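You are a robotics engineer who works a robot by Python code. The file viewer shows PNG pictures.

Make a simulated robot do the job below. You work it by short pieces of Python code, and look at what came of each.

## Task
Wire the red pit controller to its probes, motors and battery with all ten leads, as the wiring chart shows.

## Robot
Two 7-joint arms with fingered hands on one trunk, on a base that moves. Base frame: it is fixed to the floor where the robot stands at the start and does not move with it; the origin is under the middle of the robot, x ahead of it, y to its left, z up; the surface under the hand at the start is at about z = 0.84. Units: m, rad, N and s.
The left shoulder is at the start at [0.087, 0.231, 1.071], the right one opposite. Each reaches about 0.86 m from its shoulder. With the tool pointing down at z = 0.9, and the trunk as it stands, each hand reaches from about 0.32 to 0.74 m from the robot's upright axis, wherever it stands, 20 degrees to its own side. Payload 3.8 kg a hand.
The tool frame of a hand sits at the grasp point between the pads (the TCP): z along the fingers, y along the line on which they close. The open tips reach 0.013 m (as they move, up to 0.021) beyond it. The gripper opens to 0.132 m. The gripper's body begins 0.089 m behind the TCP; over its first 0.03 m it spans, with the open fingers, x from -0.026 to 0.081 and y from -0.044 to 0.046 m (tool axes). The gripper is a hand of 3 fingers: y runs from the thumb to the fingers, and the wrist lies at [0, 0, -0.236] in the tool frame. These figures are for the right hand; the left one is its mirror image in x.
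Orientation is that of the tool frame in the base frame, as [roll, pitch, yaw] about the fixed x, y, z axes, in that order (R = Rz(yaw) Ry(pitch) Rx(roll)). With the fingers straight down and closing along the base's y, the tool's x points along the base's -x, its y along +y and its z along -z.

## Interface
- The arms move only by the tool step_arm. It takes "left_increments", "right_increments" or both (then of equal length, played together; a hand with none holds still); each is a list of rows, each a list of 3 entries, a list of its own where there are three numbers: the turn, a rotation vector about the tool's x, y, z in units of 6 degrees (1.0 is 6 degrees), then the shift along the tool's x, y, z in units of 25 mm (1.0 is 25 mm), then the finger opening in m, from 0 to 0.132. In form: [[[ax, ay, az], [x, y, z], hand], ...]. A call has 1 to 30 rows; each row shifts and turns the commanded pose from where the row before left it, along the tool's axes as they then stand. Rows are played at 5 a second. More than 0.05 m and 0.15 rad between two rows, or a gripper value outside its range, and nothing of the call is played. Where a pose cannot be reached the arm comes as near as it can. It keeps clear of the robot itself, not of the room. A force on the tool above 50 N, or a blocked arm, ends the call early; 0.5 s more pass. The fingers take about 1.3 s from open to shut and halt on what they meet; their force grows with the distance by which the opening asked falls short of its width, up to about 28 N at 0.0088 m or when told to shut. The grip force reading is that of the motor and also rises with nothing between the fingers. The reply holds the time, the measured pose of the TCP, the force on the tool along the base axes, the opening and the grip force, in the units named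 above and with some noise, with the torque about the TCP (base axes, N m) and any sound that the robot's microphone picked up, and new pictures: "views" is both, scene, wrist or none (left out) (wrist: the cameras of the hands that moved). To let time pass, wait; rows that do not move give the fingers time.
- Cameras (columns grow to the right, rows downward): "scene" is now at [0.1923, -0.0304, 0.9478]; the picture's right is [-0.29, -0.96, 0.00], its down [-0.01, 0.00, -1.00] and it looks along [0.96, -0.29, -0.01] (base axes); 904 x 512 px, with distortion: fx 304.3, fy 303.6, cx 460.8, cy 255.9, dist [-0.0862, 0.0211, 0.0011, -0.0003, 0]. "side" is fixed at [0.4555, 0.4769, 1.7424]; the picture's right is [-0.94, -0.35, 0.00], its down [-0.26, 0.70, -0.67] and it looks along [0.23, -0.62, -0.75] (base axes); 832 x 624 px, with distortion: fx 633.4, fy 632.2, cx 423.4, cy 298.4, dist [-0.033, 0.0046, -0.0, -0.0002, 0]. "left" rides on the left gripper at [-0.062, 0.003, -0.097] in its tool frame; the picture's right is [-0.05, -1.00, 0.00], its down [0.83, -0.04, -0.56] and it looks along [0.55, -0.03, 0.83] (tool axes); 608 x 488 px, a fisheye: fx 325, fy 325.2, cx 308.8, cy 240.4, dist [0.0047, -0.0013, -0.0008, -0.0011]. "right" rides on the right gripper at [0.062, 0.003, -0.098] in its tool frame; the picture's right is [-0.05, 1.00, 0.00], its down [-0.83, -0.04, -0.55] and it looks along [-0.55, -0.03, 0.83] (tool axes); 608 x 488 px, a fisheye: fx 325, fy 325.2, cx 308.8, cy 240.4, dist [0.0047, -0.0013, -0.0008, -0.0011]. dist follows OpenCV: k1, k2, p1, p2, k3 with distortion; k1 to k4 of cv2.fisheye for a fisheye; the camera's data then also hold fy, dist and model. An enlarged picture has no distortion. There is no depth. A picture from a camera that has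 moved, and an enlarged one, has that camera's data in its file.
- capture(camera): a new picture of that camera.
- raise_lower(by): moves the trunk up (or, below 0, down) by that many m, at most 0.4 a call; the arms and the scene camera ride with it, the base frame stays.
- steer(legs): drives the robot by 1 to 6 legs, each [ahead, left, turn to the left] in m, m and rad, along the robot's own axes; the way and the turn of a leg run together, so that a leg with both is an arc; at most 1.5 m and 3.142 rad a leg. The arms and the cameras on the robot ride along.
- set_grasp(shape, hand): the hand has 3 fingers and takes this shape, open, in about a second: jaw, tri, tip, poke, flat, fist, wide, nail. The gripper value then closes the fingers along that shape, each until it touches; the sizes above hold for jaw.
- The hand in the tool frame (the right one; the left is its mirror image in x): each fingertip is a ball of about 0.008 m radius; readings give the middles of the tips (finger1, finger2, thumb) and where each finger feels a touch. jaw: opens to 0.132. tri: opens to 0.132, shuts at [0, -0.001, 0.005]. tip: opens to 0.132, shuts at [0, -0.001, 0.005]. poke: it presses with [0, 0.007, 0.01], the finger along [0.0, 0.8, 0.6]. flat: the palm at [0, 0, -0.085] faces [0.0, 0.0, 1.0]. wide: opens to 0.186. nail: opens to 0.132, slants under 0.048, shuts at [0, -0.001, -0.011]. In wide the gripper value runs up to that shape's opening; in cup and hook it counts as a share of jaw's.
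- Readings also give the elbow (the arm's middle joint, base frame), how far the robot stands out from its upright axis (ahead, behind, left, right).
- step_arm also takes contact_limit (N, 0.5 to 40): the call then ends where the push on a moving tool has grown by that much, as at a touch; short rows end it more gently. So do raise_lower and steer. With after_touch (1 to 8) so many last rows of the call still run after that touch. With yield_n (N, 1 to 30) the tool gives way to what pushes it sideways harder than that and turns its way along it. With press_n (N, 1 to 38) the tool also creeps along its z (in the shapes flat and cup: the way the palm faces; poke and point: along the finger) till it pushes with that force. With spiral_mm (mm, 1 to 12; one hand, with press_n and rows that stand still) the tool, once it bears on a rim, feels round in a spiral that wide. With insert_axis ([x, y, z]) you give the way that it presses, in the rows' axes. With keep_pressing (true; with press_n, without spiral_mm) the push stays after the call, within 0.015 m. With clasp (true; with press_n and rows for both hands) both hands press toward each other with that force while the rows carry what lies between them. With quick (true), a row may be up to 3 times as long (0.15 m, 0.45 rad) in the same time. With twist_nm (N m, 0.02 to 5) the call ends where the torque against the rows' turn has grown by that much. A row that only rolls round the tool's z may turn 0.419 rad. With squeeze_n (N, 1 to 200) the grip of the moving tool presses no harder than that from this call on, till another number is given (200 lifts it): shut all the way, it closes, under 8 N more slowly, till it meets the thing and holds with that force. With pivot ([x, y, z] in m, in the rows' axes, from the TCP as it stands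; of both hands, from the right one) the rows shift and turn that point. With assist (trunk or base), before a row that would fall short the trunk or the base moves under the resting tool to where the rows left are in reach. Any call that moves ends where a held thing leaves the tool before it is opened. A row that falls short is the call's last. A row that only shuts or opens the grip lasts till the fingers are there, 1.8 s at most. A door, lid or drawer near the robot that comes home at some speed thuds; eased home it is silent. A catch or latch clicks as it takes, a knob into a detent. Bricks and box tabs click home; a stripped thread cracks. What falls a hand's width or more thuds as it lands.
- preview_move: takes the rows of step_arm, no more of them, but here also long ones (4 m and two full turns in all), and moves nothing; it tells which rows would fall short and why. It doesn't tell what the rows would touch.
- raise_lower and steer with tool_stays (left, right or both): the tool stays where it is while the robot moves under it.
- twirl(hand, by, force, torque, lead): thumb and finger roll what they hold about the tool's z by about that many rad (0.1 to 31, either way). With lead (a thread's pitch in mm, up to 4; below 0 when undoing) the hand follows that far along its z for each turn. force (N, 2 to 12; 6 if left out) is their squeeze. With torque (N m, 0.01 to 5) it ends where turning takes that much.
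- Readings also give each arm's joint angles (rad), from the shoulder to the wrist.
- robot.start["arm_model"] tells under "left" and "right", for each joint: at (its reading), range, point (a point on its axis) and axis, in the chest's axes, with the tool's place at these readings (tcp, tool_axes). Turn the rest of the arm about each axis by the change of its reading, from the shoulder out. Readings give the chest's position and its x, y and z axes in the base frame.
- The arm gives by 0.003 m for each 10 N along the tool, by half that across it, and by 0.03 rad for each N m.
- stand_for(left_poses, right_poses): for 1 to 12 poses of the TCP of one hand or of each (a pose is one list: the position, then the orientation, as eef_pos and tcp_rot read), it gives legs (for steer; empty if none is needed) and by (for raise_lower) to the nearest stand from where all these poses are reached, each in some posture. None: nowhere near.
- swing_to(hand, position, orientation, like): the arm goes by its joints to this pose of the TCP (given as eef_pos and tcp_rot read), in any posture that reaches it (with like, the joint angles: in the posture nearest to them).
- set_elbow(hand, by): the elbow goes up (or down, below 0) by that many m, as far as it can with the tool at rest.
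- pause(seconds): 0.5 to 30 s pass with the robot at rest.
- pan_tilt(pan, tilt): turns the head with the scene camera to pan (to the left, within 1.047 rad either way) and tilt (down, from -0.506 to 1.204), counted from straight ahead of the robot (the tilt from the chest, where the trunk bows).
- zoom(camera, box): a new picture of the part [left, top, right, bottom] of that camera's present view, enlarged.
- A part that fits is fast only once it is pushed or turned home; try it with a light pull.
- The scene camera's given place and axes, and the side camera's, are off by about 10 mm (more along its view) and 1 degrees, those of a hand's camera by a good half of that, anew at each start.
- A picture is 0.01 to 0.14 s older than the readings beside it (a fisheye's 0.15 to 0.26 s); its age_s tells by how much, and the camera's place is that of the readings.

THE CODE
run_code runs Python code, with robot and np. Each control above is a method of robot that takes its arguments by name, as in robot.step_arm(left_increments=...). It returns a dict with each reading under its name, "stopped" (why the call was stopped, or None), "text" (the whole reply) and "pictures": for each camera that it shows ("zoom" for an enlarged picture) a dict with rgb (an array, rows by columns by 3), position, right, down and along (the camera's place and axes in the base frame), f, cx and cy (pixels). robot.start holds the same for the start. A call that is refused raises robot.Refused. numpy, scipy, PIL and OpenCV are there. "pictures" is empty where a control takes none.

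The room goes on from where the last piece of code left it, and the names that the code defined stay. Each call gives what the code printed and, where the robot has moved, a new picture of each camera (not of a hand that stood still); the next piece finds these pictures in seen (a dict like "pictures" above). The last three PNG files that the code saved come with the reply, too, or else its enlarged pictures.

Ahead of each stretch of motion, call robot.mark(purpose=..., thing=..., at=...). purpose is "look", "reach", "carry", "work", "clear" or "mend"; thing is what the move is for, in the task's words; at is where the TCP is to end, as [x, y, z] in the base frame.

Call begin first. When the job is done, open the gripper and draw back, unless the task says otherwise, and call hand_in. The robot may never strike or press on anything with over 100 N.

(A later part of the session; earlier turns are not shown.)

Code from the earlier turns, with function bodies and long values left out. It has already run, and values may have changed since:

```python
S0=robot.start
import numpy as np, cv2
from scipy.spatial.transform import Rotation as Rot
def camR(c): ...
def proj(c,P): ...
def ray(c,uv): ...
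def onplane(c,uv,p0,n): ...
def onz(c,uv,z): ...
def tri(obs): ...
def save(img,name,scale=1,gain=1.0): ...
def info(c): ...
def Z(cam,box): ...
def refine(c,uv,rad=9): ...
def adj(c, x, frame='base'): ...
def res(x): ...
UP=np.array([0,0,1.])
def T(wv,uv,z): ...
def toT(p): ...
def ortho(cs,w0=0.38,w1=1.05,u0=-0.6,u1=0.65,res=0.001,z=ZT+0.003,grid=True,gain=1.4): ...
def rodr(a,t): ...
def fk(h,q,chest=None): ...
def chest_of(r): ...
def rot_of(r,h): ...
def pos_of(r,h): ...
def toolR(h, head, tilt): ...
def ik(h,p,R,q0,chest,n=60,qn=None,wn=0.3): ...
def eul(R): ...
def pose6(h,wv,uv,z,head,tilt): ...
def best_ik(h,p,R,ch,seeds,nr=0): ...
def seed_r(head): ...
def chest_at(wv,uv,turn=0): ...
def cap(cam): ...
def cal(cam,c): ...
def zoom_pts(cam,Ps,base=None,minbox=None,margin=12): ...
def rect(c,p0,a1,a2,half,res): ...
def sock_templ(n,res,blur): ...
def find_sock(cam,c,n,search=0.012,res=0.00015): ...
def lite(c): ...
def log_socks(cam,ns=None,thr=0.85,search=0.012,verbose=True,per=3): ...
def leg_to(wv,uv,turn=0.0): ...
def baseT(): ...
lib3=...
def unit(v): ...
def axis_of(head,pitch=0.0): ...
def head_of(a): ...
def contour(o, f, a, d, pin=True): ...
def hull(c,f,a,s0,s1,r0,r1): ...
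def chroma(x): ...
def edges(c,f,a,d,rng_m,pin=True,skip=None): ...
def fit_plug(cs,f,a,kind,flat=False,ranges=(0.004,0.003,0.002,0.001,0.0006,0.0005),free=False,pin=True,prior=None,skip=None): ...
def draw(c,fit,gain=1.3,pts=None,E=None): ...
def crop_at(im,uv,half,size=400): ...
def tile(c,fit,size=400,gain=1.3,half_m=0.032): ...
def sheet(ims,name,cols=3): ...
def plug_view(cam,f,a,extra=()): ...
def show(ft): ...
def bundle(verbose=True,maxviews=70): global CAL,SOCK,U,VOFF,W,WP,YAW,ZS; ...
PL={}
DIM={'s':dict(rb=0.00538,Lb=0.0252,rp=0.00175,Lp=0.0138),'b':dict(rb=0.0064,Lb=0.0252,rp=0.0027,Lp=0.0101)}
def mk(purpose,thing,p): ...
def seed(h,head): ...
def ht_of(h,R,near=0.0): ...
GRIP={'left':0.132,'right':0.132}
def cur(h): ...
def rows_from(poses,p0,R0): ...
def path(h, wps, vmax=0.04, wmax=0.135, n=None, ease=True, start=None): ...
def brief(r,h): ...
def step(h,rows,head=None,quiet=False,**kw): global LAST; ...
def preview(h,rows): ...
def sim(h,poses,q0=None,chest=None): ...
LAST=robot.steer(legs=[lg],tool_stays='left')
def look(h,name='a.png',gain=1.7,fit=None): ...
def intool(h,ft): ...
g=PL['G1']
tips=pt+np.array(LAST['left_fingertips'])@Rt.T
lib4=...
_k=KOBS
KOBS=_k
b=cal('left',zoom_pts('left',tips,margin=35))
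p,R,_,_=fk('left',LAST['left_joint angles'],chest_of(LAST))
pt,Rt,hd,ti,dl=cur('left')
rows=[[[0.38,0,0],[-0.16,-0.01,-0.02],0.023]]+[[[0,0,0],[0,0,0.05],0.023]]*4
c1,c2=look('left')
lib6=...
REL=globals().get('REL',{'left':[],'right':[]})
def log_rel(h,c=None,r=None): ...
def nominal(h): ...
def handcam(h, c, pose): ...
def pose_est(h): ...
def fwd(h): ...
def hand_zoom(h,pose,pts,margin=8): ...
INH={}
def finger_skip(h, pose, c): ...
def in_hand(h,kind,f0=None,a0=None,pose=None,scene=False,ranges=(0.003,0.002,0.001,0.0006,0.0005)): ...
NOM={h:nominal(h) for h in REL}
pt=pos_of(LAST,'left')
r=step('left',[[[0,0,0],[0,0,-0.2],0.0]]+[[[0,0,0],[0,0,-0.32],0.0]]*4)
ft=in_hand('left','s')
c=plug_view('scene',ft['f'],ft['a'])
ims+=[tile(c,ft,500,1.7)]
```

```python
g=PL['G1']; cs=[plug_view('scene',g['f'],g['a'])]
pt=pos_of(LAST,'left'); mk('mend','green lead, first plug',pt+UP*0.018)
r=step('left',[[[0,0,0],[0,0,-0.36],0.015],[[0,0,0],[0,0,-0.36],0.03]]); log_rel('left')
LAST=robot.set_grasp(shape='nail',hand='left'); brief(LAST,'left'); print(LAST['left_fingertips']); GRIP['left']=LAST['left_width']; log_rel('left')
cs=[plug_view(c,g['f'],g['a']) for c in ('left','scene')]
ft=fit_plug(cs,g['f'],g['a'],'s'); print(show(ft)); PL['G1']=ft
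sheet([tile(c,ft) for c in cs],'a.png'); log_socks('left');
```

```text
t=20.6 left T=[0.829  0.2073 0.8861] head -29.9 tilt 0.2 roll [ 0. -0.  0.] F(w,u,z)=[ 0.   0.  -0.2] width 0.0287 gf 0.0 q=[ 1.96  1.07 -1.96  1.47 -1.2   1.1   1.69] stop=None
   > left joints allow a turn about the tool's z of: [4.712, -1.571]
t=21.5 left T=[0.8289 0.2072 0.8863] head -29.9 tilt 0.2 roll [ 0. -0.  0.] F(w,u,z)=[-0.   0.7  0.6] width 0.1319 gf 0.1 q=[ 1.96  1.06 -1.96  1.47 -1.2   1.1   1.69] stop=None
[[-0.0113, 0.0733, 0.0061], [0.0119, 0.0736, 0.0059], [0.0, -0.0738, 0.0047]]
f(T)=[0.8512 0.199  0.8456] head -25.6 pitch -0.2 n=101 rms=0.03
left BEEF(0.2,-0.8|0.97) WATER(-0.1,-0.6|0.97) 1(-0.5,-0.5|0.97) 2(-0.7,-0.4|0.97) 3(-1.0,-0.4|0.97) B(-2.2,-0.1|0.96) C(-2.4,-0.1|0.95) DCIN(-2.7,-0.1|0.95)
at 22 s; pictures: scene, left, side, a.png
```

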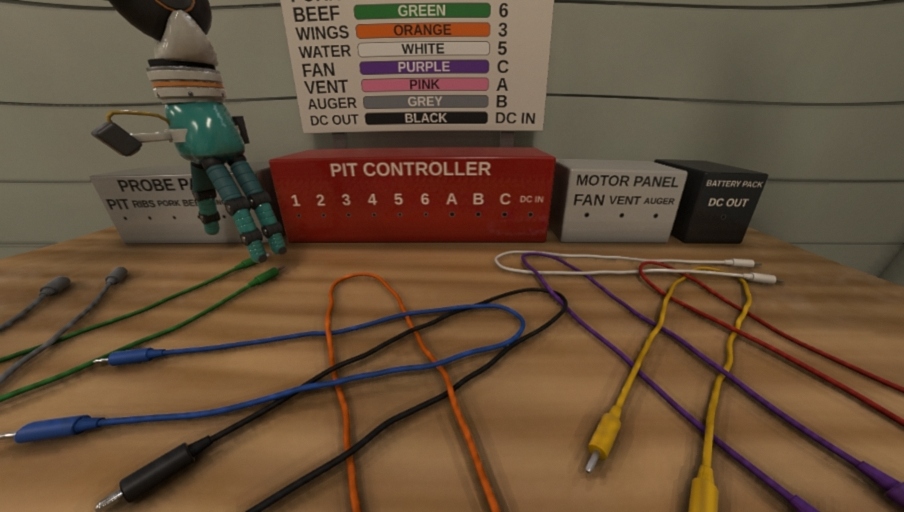

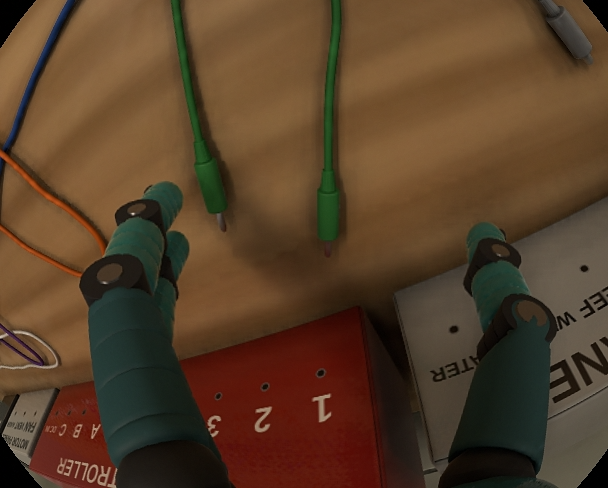

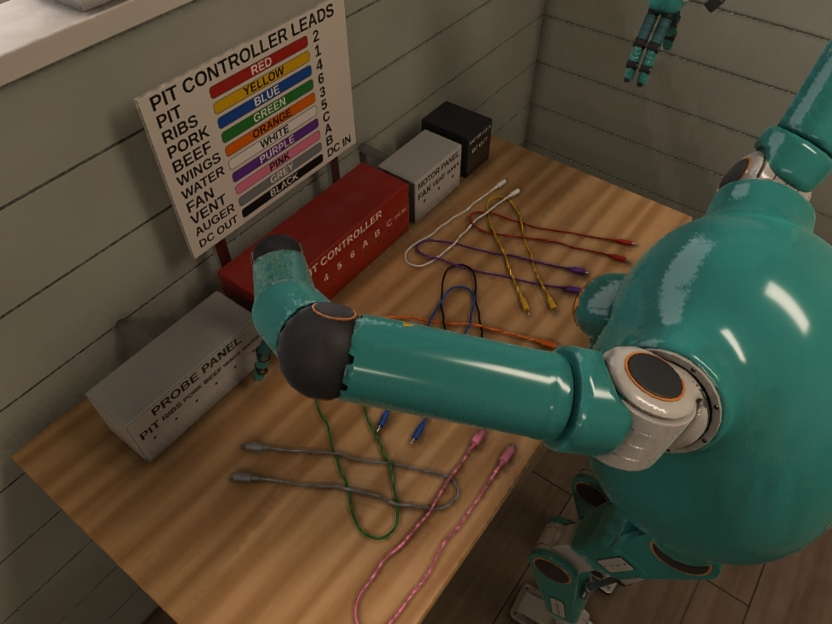

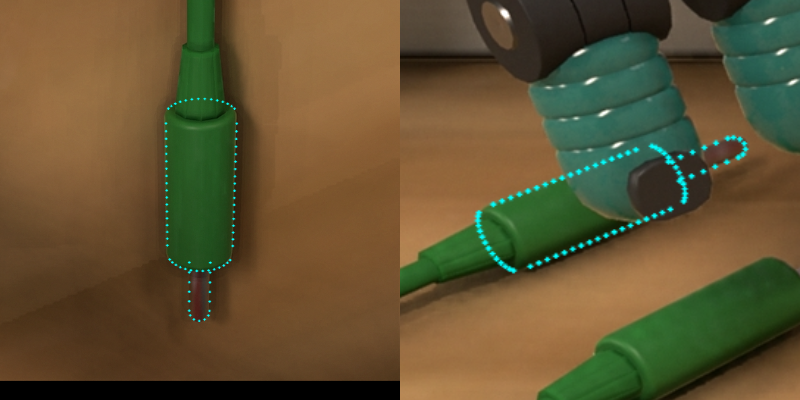

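```python
g=PL['G1']; hd=head_of(g['a'])[0]; a0=axis_of(hd); S_GRIP=0.021
pg=g['f']-a0*S_GRIP; pg[2]=0.868
mk('mend','green lead, first plug',pg)
pt=pos_of(LAST,'left')
rows,ps,he=path('left',[((pg+pt)/2+UP*0.006,hd,0,0.04),(pg,hd,0,0.022)],n=7)
r=step('left',rows,head=he); print(r['left_fingertips']); log_rel('left')
c1,c2=look('left')
pose=pose_est('left'); ft=in_hand('left','s',(g['f']-pose[0])@pose[1],g['a']@pose[1],pose); print(show(ft))
```

```text
t=23.4 left T=[0.8337 0.2078 0.8674] head -25.7 tilt 0.3 roll [-0. -0. -0.] F(w,u,z)=[-0.7  0.1 -0.2] width 0.0420 gf 0.0 q=[ 1.92  1.03 -1.97  1.43 -1.2   1.07  1.75] stop=None
   > left joints allow a turn about the tool's z of: [4.712, -1.396]
[[-0.0124, 0.0218, -0.011], [0.0114, 0.0232, -0.0115], [-0.0006, -0.0302, -0.0113]]
in hand f [19.2  0.3 22.1] yaw 0.3 pitch -0.3 tip [33.   0.3 22.2] n 43 rms 0.05
f(T)=[0.8517 0.1994 0.8451] head -26.0 pitch -0.0 n=43 rms=0.05
at 24 s; pictures: scene, left, side, a.png
```

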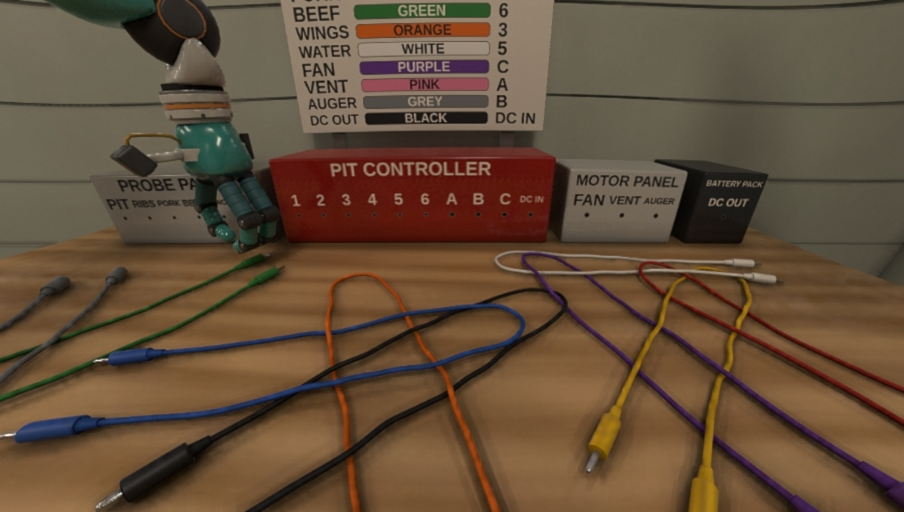

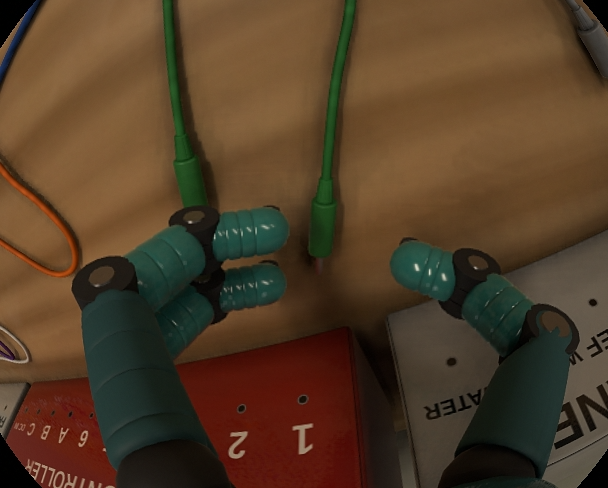

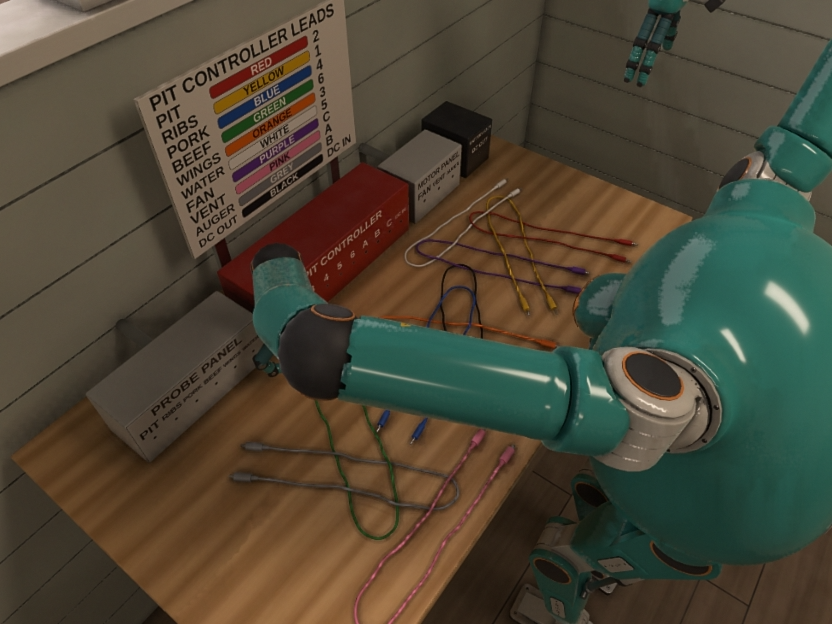

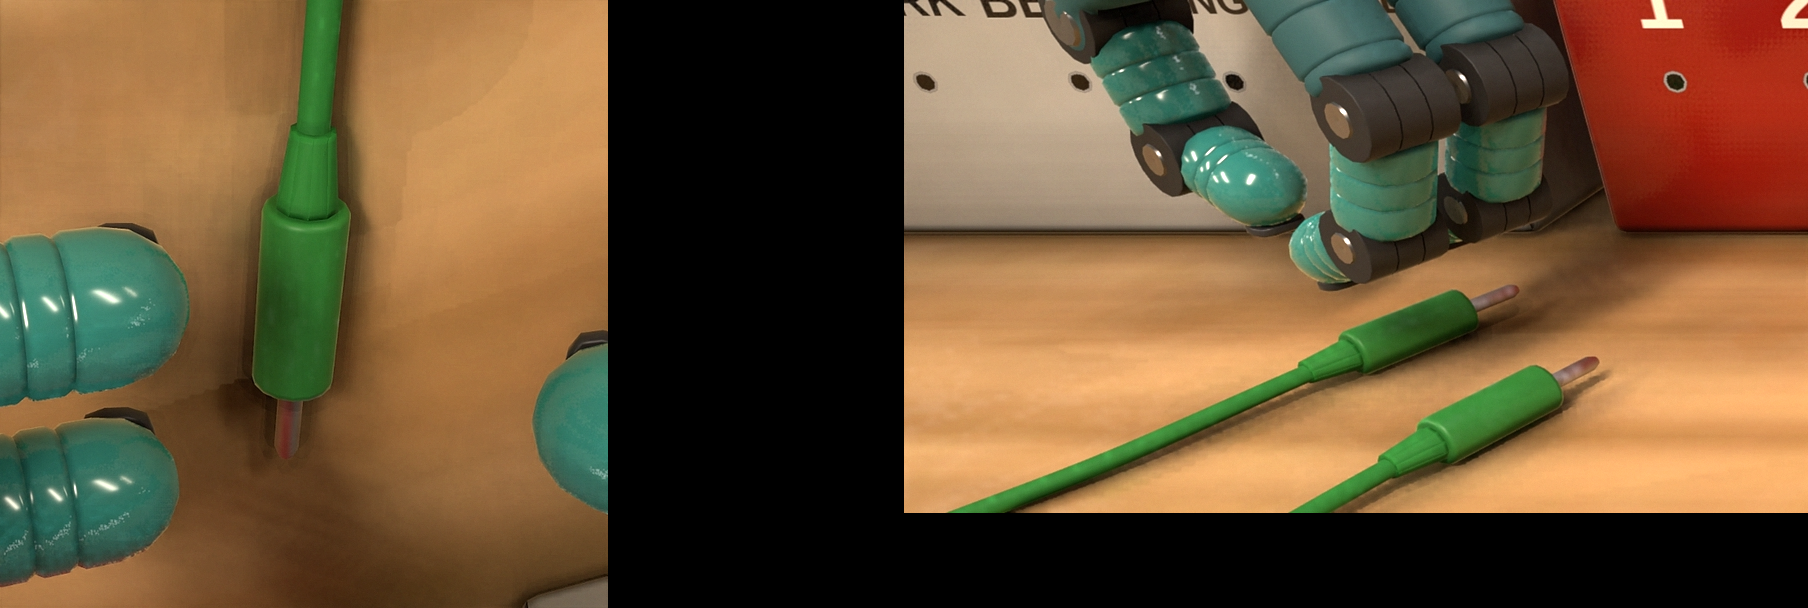

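```python
pose=pose_est('left'); pt,Rt=pose
pts=[pt+Rt@np.array(v) for v in [(0.02,0.05,-0.03),(-0.02,0.05,-0.03),(0.01,-0.05,-0.03),(0,0,0.02),(-0.02,0.02,0.02)]]
a=cal('scene',zoom_pts('scene',pts,margin=3)); save(draw(a,None,1.8),'a.png',scale=1.3)
b=hand_zoom('left',pose,pts,margin=5); save(draw(b,None,1.8),'b.png',scale=1.5)
```

```text
at 24 s; pictures: a.png, b.png
```

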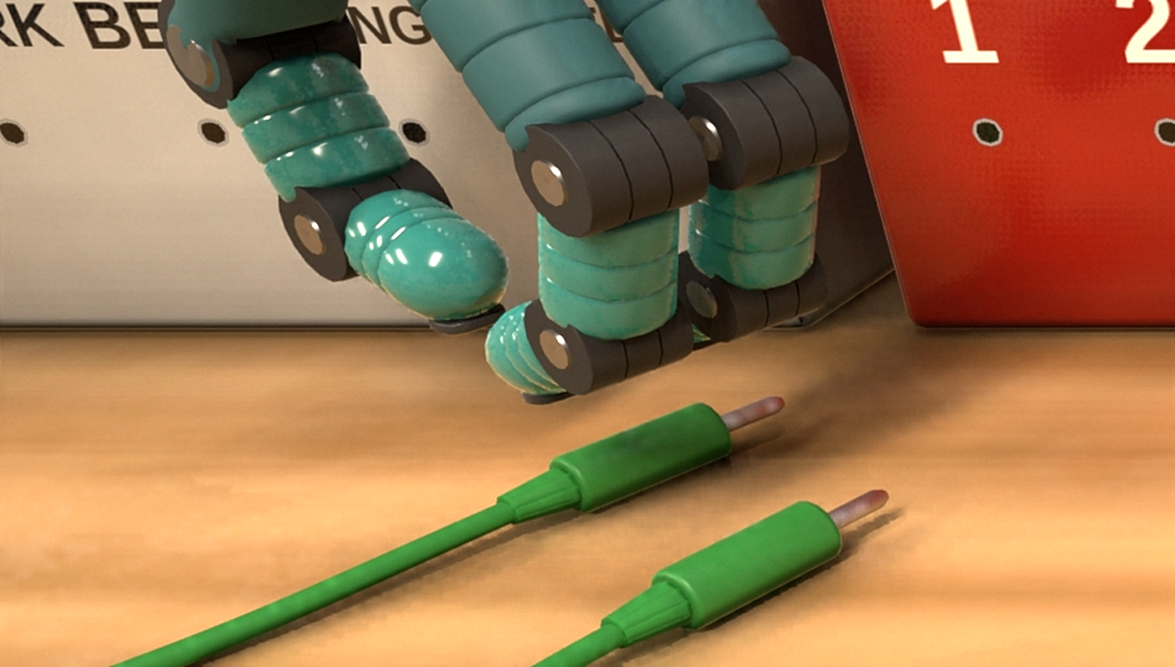

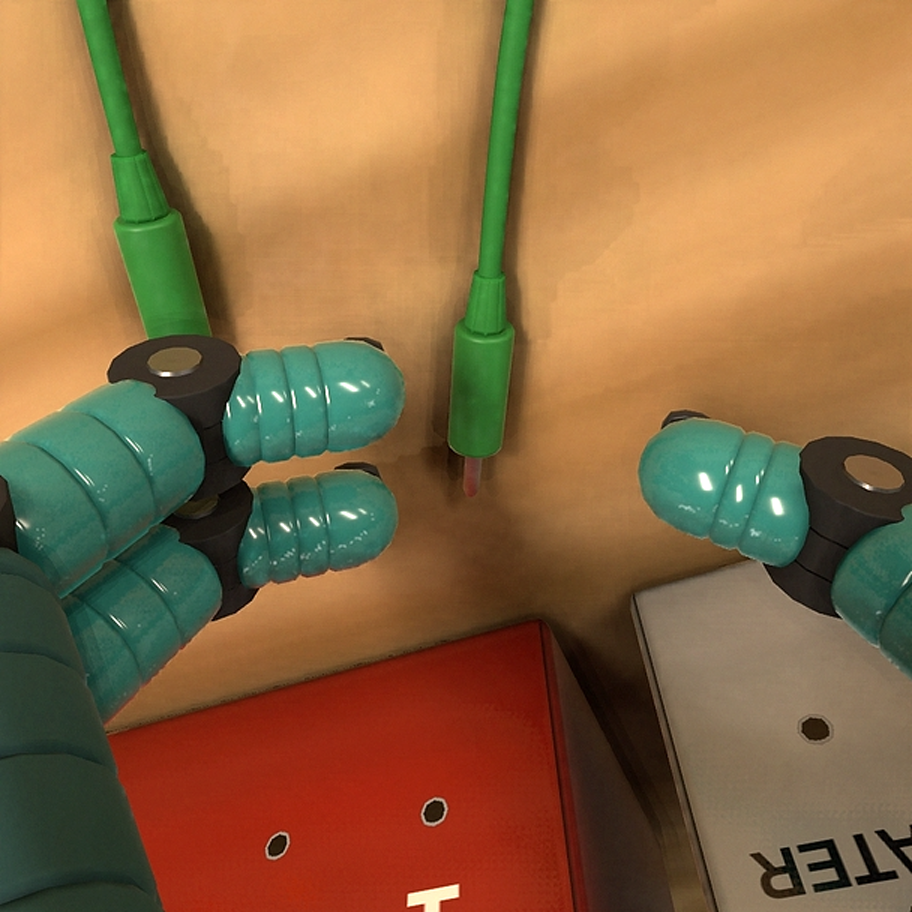

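```python
for nm,ub,ua in [('rear distal pin',(174,361),(553,349)),('thumb distal pin',(877,475),(310,236)),('rear ball',(345,398),(528,350)),('thumb ball',(697,472),(455,265)),('thumb nail rear tip',(668,414),(462,329))]:
    p,e=tri([(b,np.array(ub)/1.5),(a,np.array(ua)/1.3)]); print(nm,(p-pt)@Rt*1e3,np.round(e,4))
# down: the plug's face 21 mm ahead of the TCP, on the middle line
dx=ft['ft'][0]-0.021; dy=ft['ft'][1]+0.0005
mk('mend','green lead, first plug',pt+Rt@np.array([dx,dy,0.026]))
rows=[[[0,0,0],[dx/0.025/3,dy/0.025/3,0.006/0.025],0.022]]*3+[[[0,0,0],[0,0,0],0.022]]*2
rows=[[list(map(float,r_[0])),list(map(float,r_[1])),r_[2]] for r_ in rows]
r=step('left',rows); print(r['left_fingertips']); log_rel('left')
c1,c2=look('left')
pose=pose_est('left'); ft=in_hand('left','s',(g['f']-pose[0])@pose[1],g['a']@pose[1],pose); print(show(ft))
```

```text
rear distal pin [-20.0375  41.4735 -18.181 ] [0. 0.]
thumb distal pin [ -7.2096 -52.3631 -17.4858] [0.0004 0.0004]
rear ball [-13.1808  20.9848 -12.2482] [0.0011 0.0011]
thumb ball [  1.3025 -30.752  -10.8829] [0.0017 0.0017]
thumb nail rear tip [ -2.3435 -28.0312  -0.5212] [0.0016 0.0016]
t=24.7 left T=[0.8306 0.2079 0.8492] head -25.7 tilt 0.3 roll [-0. -0. -0.] F(w,u,z)=[-0.9  0.8 -0.7] width 0.0221 gf 0.0 q=[ 1.89  1.03 -1.97  1.44 -1.22  1.04  1.76] stop=None
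   > left_mean force: [0.22, -0.06, -0.02]
   > right_mean force: [0.17, -0.32, 0.06]
   > left joints allow a turn about the tool's z of: [4.712, -1.396]
[[-0.0123, 0.0194, -0.0111], [0.0124, 0.0188, -0.0116], [0.0007, -0.0203, -0.012]]
in hand f [21.7 -0.5  4. ] yaw -0.5 pitch -1.5 tip [35.5 -0.7  4.3] n 44 rms 0.03
f(T)=[0.8504 0.1986 0.8453] head -25.2 pitch -1.2 n=44 rms=0.03
at 25 s; pictures: scene, left, side, a.png
```

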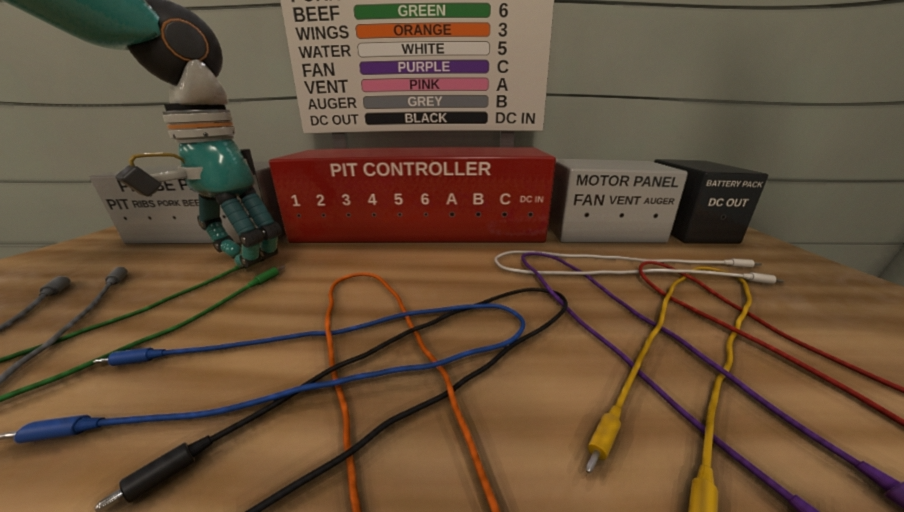

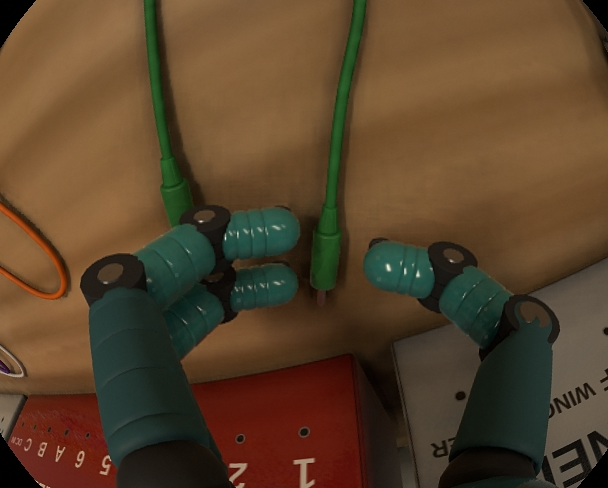

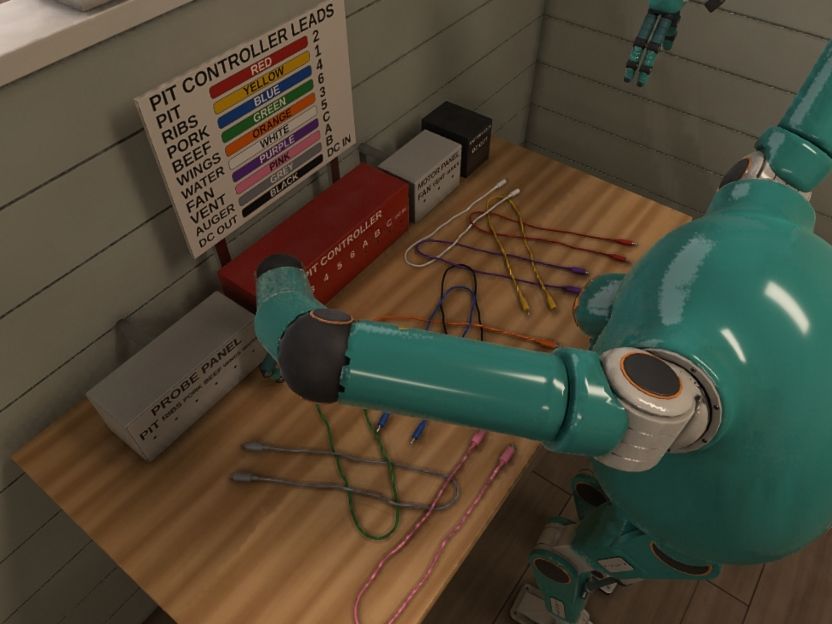

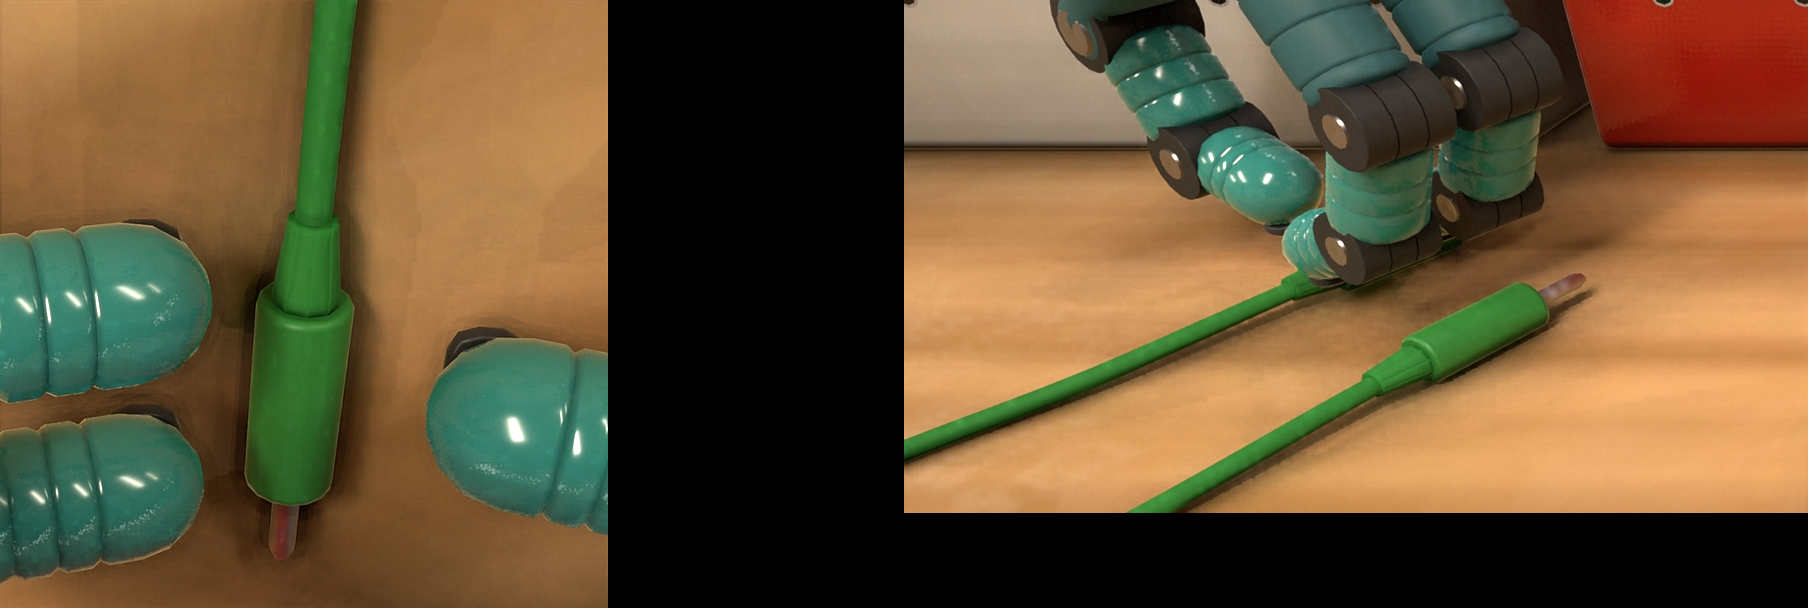

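```python
pt,Rt=pose; mk('mend','green lead, first plug',pt-UP*0.009)
r=step('left',[[[0,0,0],[0,0,0.14],0.022]]*2+[[[0,0,0],[0,0,0],0.022]]*4,press_n=3); print(r['left_fingertips'])
r=step('left',[[[0,0,0],[0,0,0],0.0]]*2,press_n=3,squeeze_n=5); print(r['left_fingertips']); log_rel('left')
c1,c2=look('left')
ft=in_hand('left','s',np.array([0.0215,0,-0.005]),fwd('left')); print(show(ft)); save(tile(ft['cs'][0],ft,600,1.7),'b.png')
```

```text
t=26.1 left T=[0.8304 0.2085 0.8373] head -25.7 tilt 0.3 roll [-0. -0. -0.] F(w,u,z)=[-0.1 -0.2  3.4] width 0.0223 gf 0.1 q=[ 1.87  1.01 -1.97  1.42 -1.23  1.02  1.76] stop=None
   > left_mean force: [-0.02, 0.23, 1.05]
   > left_touch: [[-0.0129, 0.0171, -0.0025], [0.0105, 0.0168, -0.0032], [-0.0002, -0.0195, -0.0034]]
   > right_mean force: [-0.04, 0.17, -0.13]
   > left joints allow a turn about the tool's z of: [4.712, -1.396]
[[-0.0123, 0.0194, -0.0111], [0.0124, 0.0188, -0.0116], [0.0007, -0.0203, -0.012]]
t=27.0 left T=[0.8305 0.2084 0.8371] head -25.7 tilt 0.3 roll [-0. -0. -0.] F(w,u,z)=[0.2 0.8 2.1] width 0.0085 gf 0.0 q=[ 1.87  1.01 -1.97  1.42 -1.23  1.02  1.76] stop=None
   > left_mean force: [-0.26, 0.16, 2.99]
   > left_touch: [[-0.0117, 0.0058, -0.0076], [0.0118, 0.0081, -0.0061], [0.0002, -0.0106, -0.0068]]
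   > right_mean force: [-0.08, -0.1, -0.11]
   > left joints allow a turn about the tool's z of: [4.712, -1.396]
[[-0.0125, 0.0112, -0.0107], [0.0124, 0.0113, -0.0111], [-0.0009, -0.0131, -0.0123]]
in hand f [21.9 -2.3 -8.2] yaw -1.1 pitch -0.8 tip [35.7 -2.6 -8. ] n 43 rms 0.03
f(T)=[0.851  0.201  0.8453] head -24.5 pitch -0.5 n=43 rms=0.03
at 27 s; pictures: scene, left, side, a.png, b.png
```

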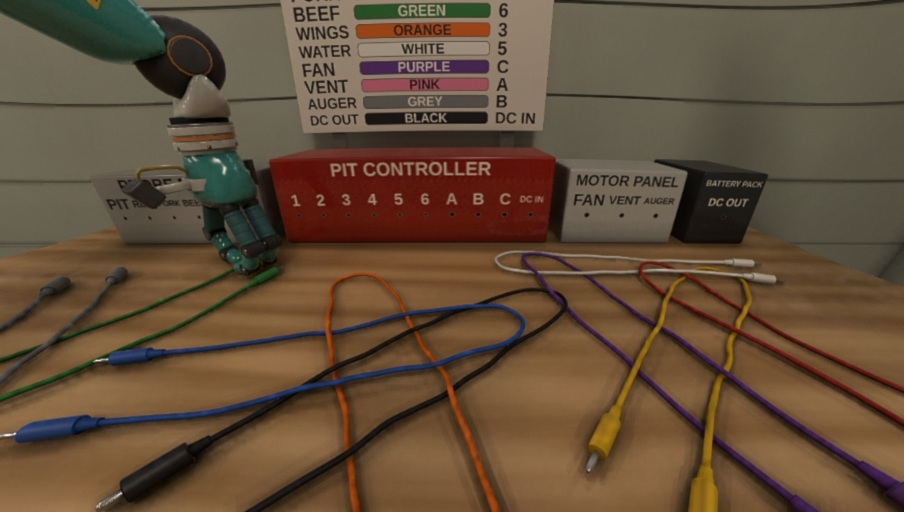

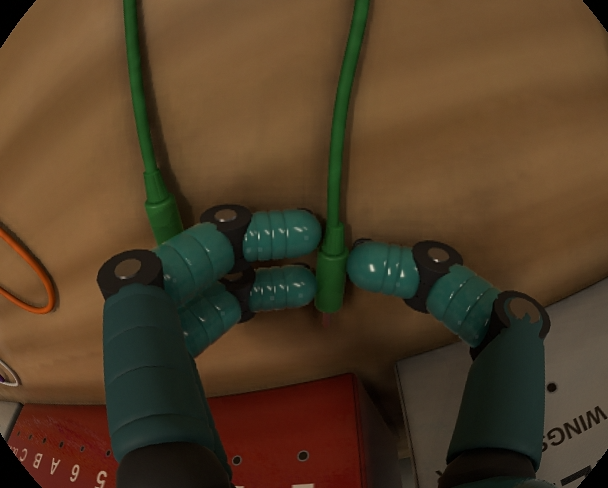

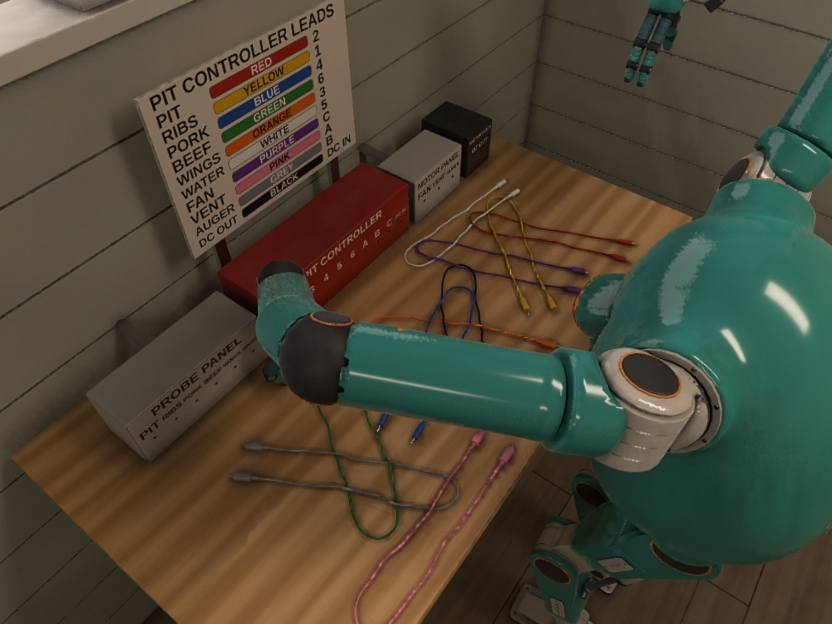

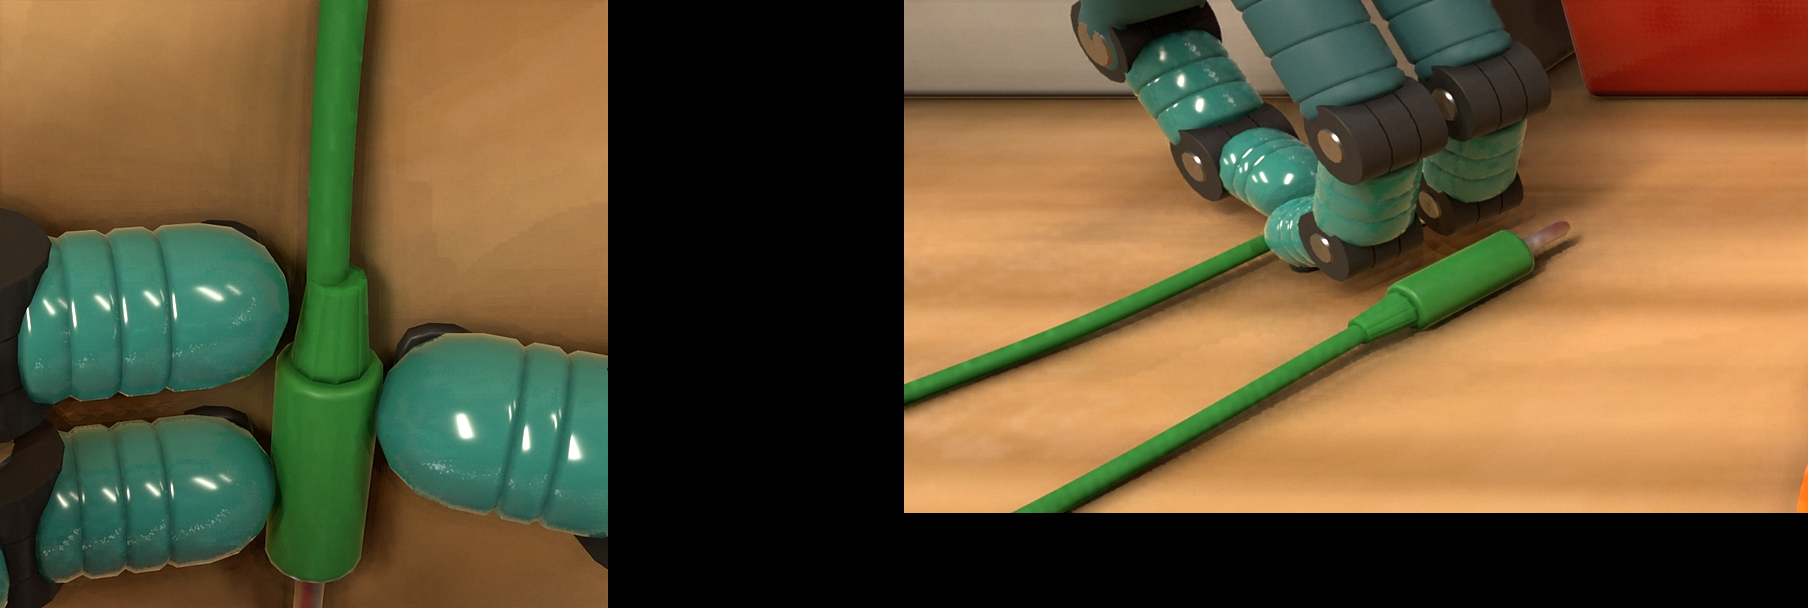

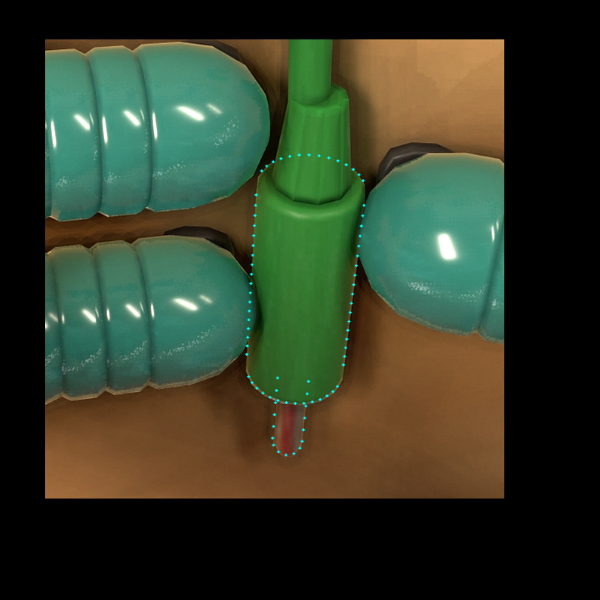

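```python
r=step('left',[[[0,0,0],[0,0,0],0.0]]*3,press_n=3,squeeze_n=5); print(r['left_fingertips'])
ft=in_hand('left','s',ft['ft'],ft['at']); ims=[tile(ft['cs'][0],ft,500,1.7)]
if r['left_gripper_force']>3:
    pt=pos_of(LAST,'left'); mk('carry','green lead, first plug',pt+UP*0.029)
    r=step('left',[[[0,0,0],[0,0,-0.2],0.0]]+[[[0,0,0],[0,0,-0.32],0.0]]*3); print(r['left_fingertips']); log_rel('left')
    ft=in_hand('left','s',ft['ft'],ft['at']); ims+=[tile(ft['cs'][0],ft,500,1.7)]
    c=plug_view('scene',ft['f'],ft['a']); ims+=[tile(c,ft,500,1.7)]
sheet(ims,'a.png')
```

```text
t=27.8 left T=[0.8303 0.208  0.8371] head -25.7 tilt 0.3 roll [-0. -0. -0.] F(w,u,z)=[-0.2 -0.2  3. ] width 0.0059 gf 4.9 q=[ 1.87  1.01 -1.97  1.42 -1.23  1.02  1.76] stop=None
   > left_mean force: [-0.35, -0.43, 2.56]
   > left_touch: [[-0.011, 0.0037, -0.0091], [0.0105, 0.0057, -0.0071], [-0.0001, -0.0056, -0.0105]]
   > right_mean force: [0.05, -0.1, 0.06]
   > left joints allow a turn about the tool's z of: [4.712, -1.396]
[[-0.0126, 0.0091, -0.0115], [0.0122, 0.0111, -0.0111], [-0.0006, -0.0133, -0.0132]]
in hand f [24.2 -3.7 -6.1] yaw -3.9 pitch -7.6 tip [37.8 -4.7 -4.2] n 37 rms 0.05
t=29.1 left T=[0.8316 0.207  0.8643] head -25.7 tilt 0.3 roll [-0. -0. -0.] F(w,u,z)=[ 0.4 -0.8  0.2] width 0.0056 gf 4.9 q=[ 1.92  1.04 -1.96  1.45 -1.22  1.07  1.76] stop=None
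   > left_touch: [[-0.0114, 0.0032, -0.0092], [0.0109, 0.0035, -0.0087], [0.0001, -0.0062, -0.0099]]
   > left joints allow a turn about the tool's z of: [4.712, -1.396]
[[-0.0126, 0.0091, -0.0115], [0.0122, 0.0111, -0.0111], [-0.0006, -0.0133, -0.0132]]
in hand f [38.6 -7.1  6. ] yaw -7.0 pitch 24.5 tip [51.  -8.7  0.3] n 44 rms 0.10
at 29 s; pictures: scene, left, side, a.png
```

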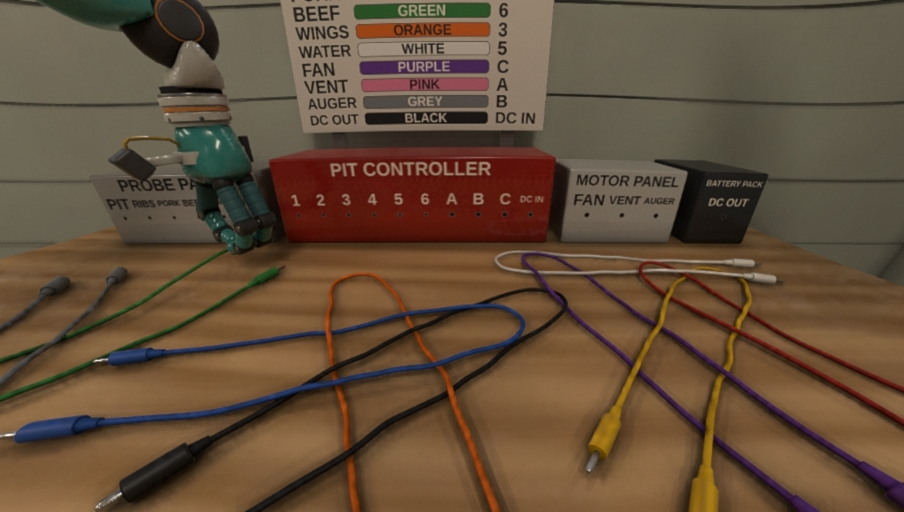

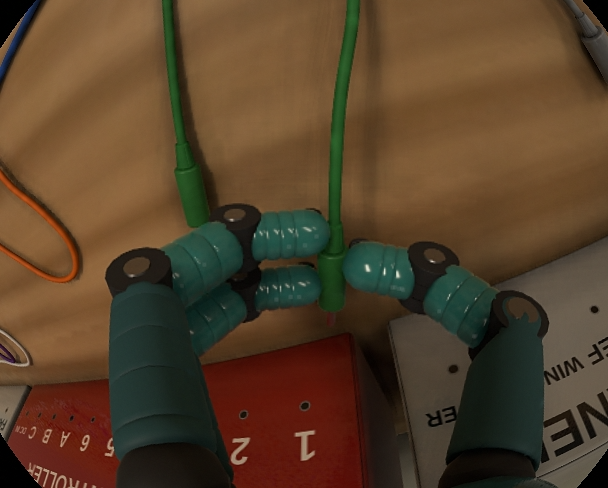

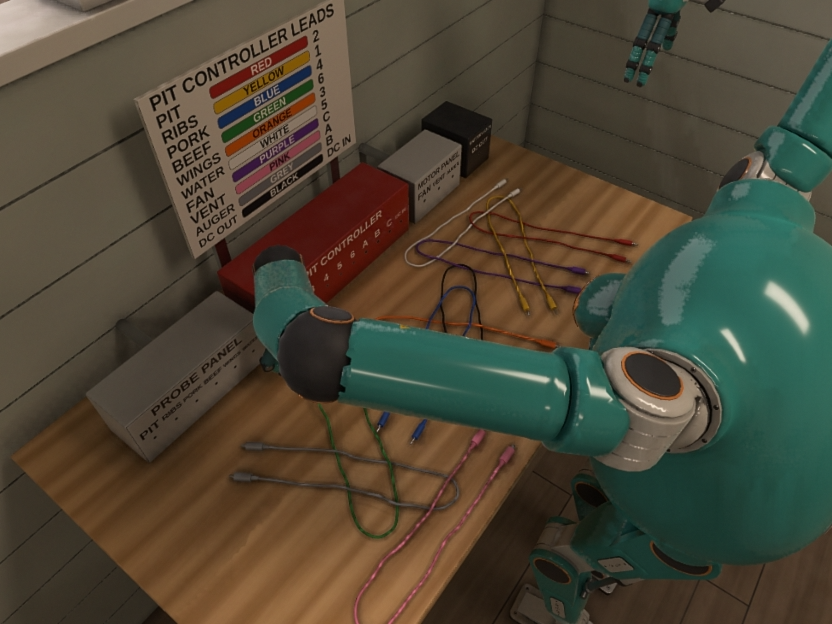

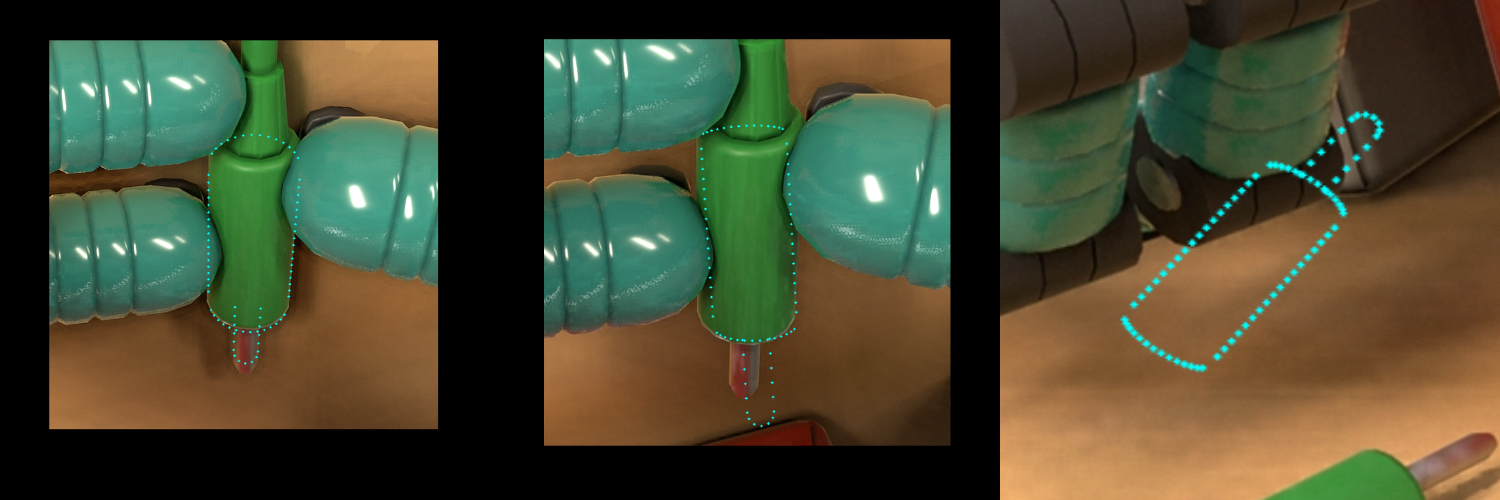

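```python
lib7=r'''
def finger_skip(h,pose,c):
    tp=np.array(LAST[h+'_fingertips']); hs=[]
    sph=np.array([[np.cos(a)*np.cos(b),np.sin(a)*np.cos(b),np.sin(b)] for a in np.linspace(0,6.283,24) for b in np.linspace(-1.4,1.4,9)])
    for t in tp:
        sg=np.sign(t[1]); c0=t+[0,-sg*0.0008,0]; c1=t+[0,sg*0.02,-0.006]
        hs.append(cv2.convexHull(proj(c,pose[0]+np.vstack([c0+0.0088*sph,c1+0.0088*sph])@pose[1].T).astype(np.float32)))
    def skip(Pw,kind):
        p=proj(c,Pw)[0]; return any(cv2.pointPolygonTest(hh,(float(p[0]),float(p[1])),False)>0 for hh in hs)
    skip.hs=hs; return skip
ZIN={'s':-0.0088,'b':-0.0098}
def in_hand(h,kind,f0=None,a0=None,pose=None,scene=False,held=True,ranges=(0.003,0.002,0.001,0.001,0.0006,0.0005),sz=0.0008,sp=1.5):
    pose=pose or pose_est(h); p,R=pose
    if f0 is None: f0,a0=INH[h]
    f,a=p+R@f0,R@a0; c=hand_zoom(h,pose,[f+a*0.02,f-a*0.036,f+R[:,1]*0.01,f-R[:,1]*0.01]); cs=[c]
    sk=finger_skip(h,pose,c)
    def prior(ff,aa):
        m=(ff-aa*0.02-p)@R; return [(m[2]-ZIN[kind])/sz,np.degrees((aa@R)[2])/sp]
    ft=fit_plug(cs,f,a,kind,ranges=ranges,skip=sk,prior=prior if held else None); ft['ft']=(ft['f']-p)@R; ft['at']=ft['a']@R; ft['cs']=cs; ft['sk']=sk
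    print('in hand f',np.round(ft['ft']*1e3,1),'yaw %.1f pitch %.1f'%(np.degrees(np.arcsin(ft['at'][1])),-np.degrees(np.arcsin(ft['at'][2]))),'tip',np.round((ft['ft']+ft['at']*ft['d']['Lp'])*1e3,1),'n',ft['n'],'rms %.2f'%ft['rms'])
    return ft
def handpic(ft,gain=1.7,pts=None):
    im=draw(ft['cs'][0],ft,gain,pts)
    for e in ft['E'][0]: cv2.circle(im,(int(e[1][0]*16),int(e[1][1]*16)),20,(255,0,0),-1,cv2.LINE_AA,4)
    for hh in ft['sk'].hs: cv2.polylines(im,[hh.astype(np.int32)],True,(255,255,0),1)
    return im
'''
open('lib7.py','w').write(lib7); exec(lib7)
lib3=lib3.replace("            return np.array(r+list(x*0.02))","            return np.array(r+list(x*0.02))").replace("loss='soft_l1' if rg>0.0015 else 'cauchy'","loss=rho(sum(len(e) for e in E),'soft_l1' if rg>0.0015 else 'cauchy')")+r'''
def rho(n,kind):
    def fn(z):
        o=np.empty((3,len(z))); t=1+z
        if kind=='cauchy': o[0]=np.log(t); o[1]=1/t; o[2]=-1/t**2
        else: o[0]=2*(t**0.5-1); o[1]=t**-0.5; o[2]=-0.5*t**-1.5
        o[0,n:]=z[n:]; o[1,n:]=1; o[2,n:]=0; return o
    return fn
'''
_d=DIM; exec(lib3); DIM=_d; open('lib3.py','w').write(lib3)
ft=in_hand('left','s',np.array([0.022,-0.003,-0.0088]),unit([1,-0.06,0])); 
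ft2=in_hand('left','s',ft['ft'],ft['at'],held=False,ranges=(0.0006,0.0005))
c=plug_view('scene',ft['f'],ft['a'])
sheet([handpic(ft),draw(c,ft,1.7)],'a.png')
```

```text
in hand f [22.4 -3.6 -7. ] yaw -4.1 pitch -0.6 tip [36.1 -4.6 -6.9] n 35 rms 0.05
in hand f [23.5 -3.8 -6.1] yaw -4.3 pitch 1.6 tip [37.2 -4.9 -6.4] n 38 rms 0.03
at 29 s; pictures: a.png
```

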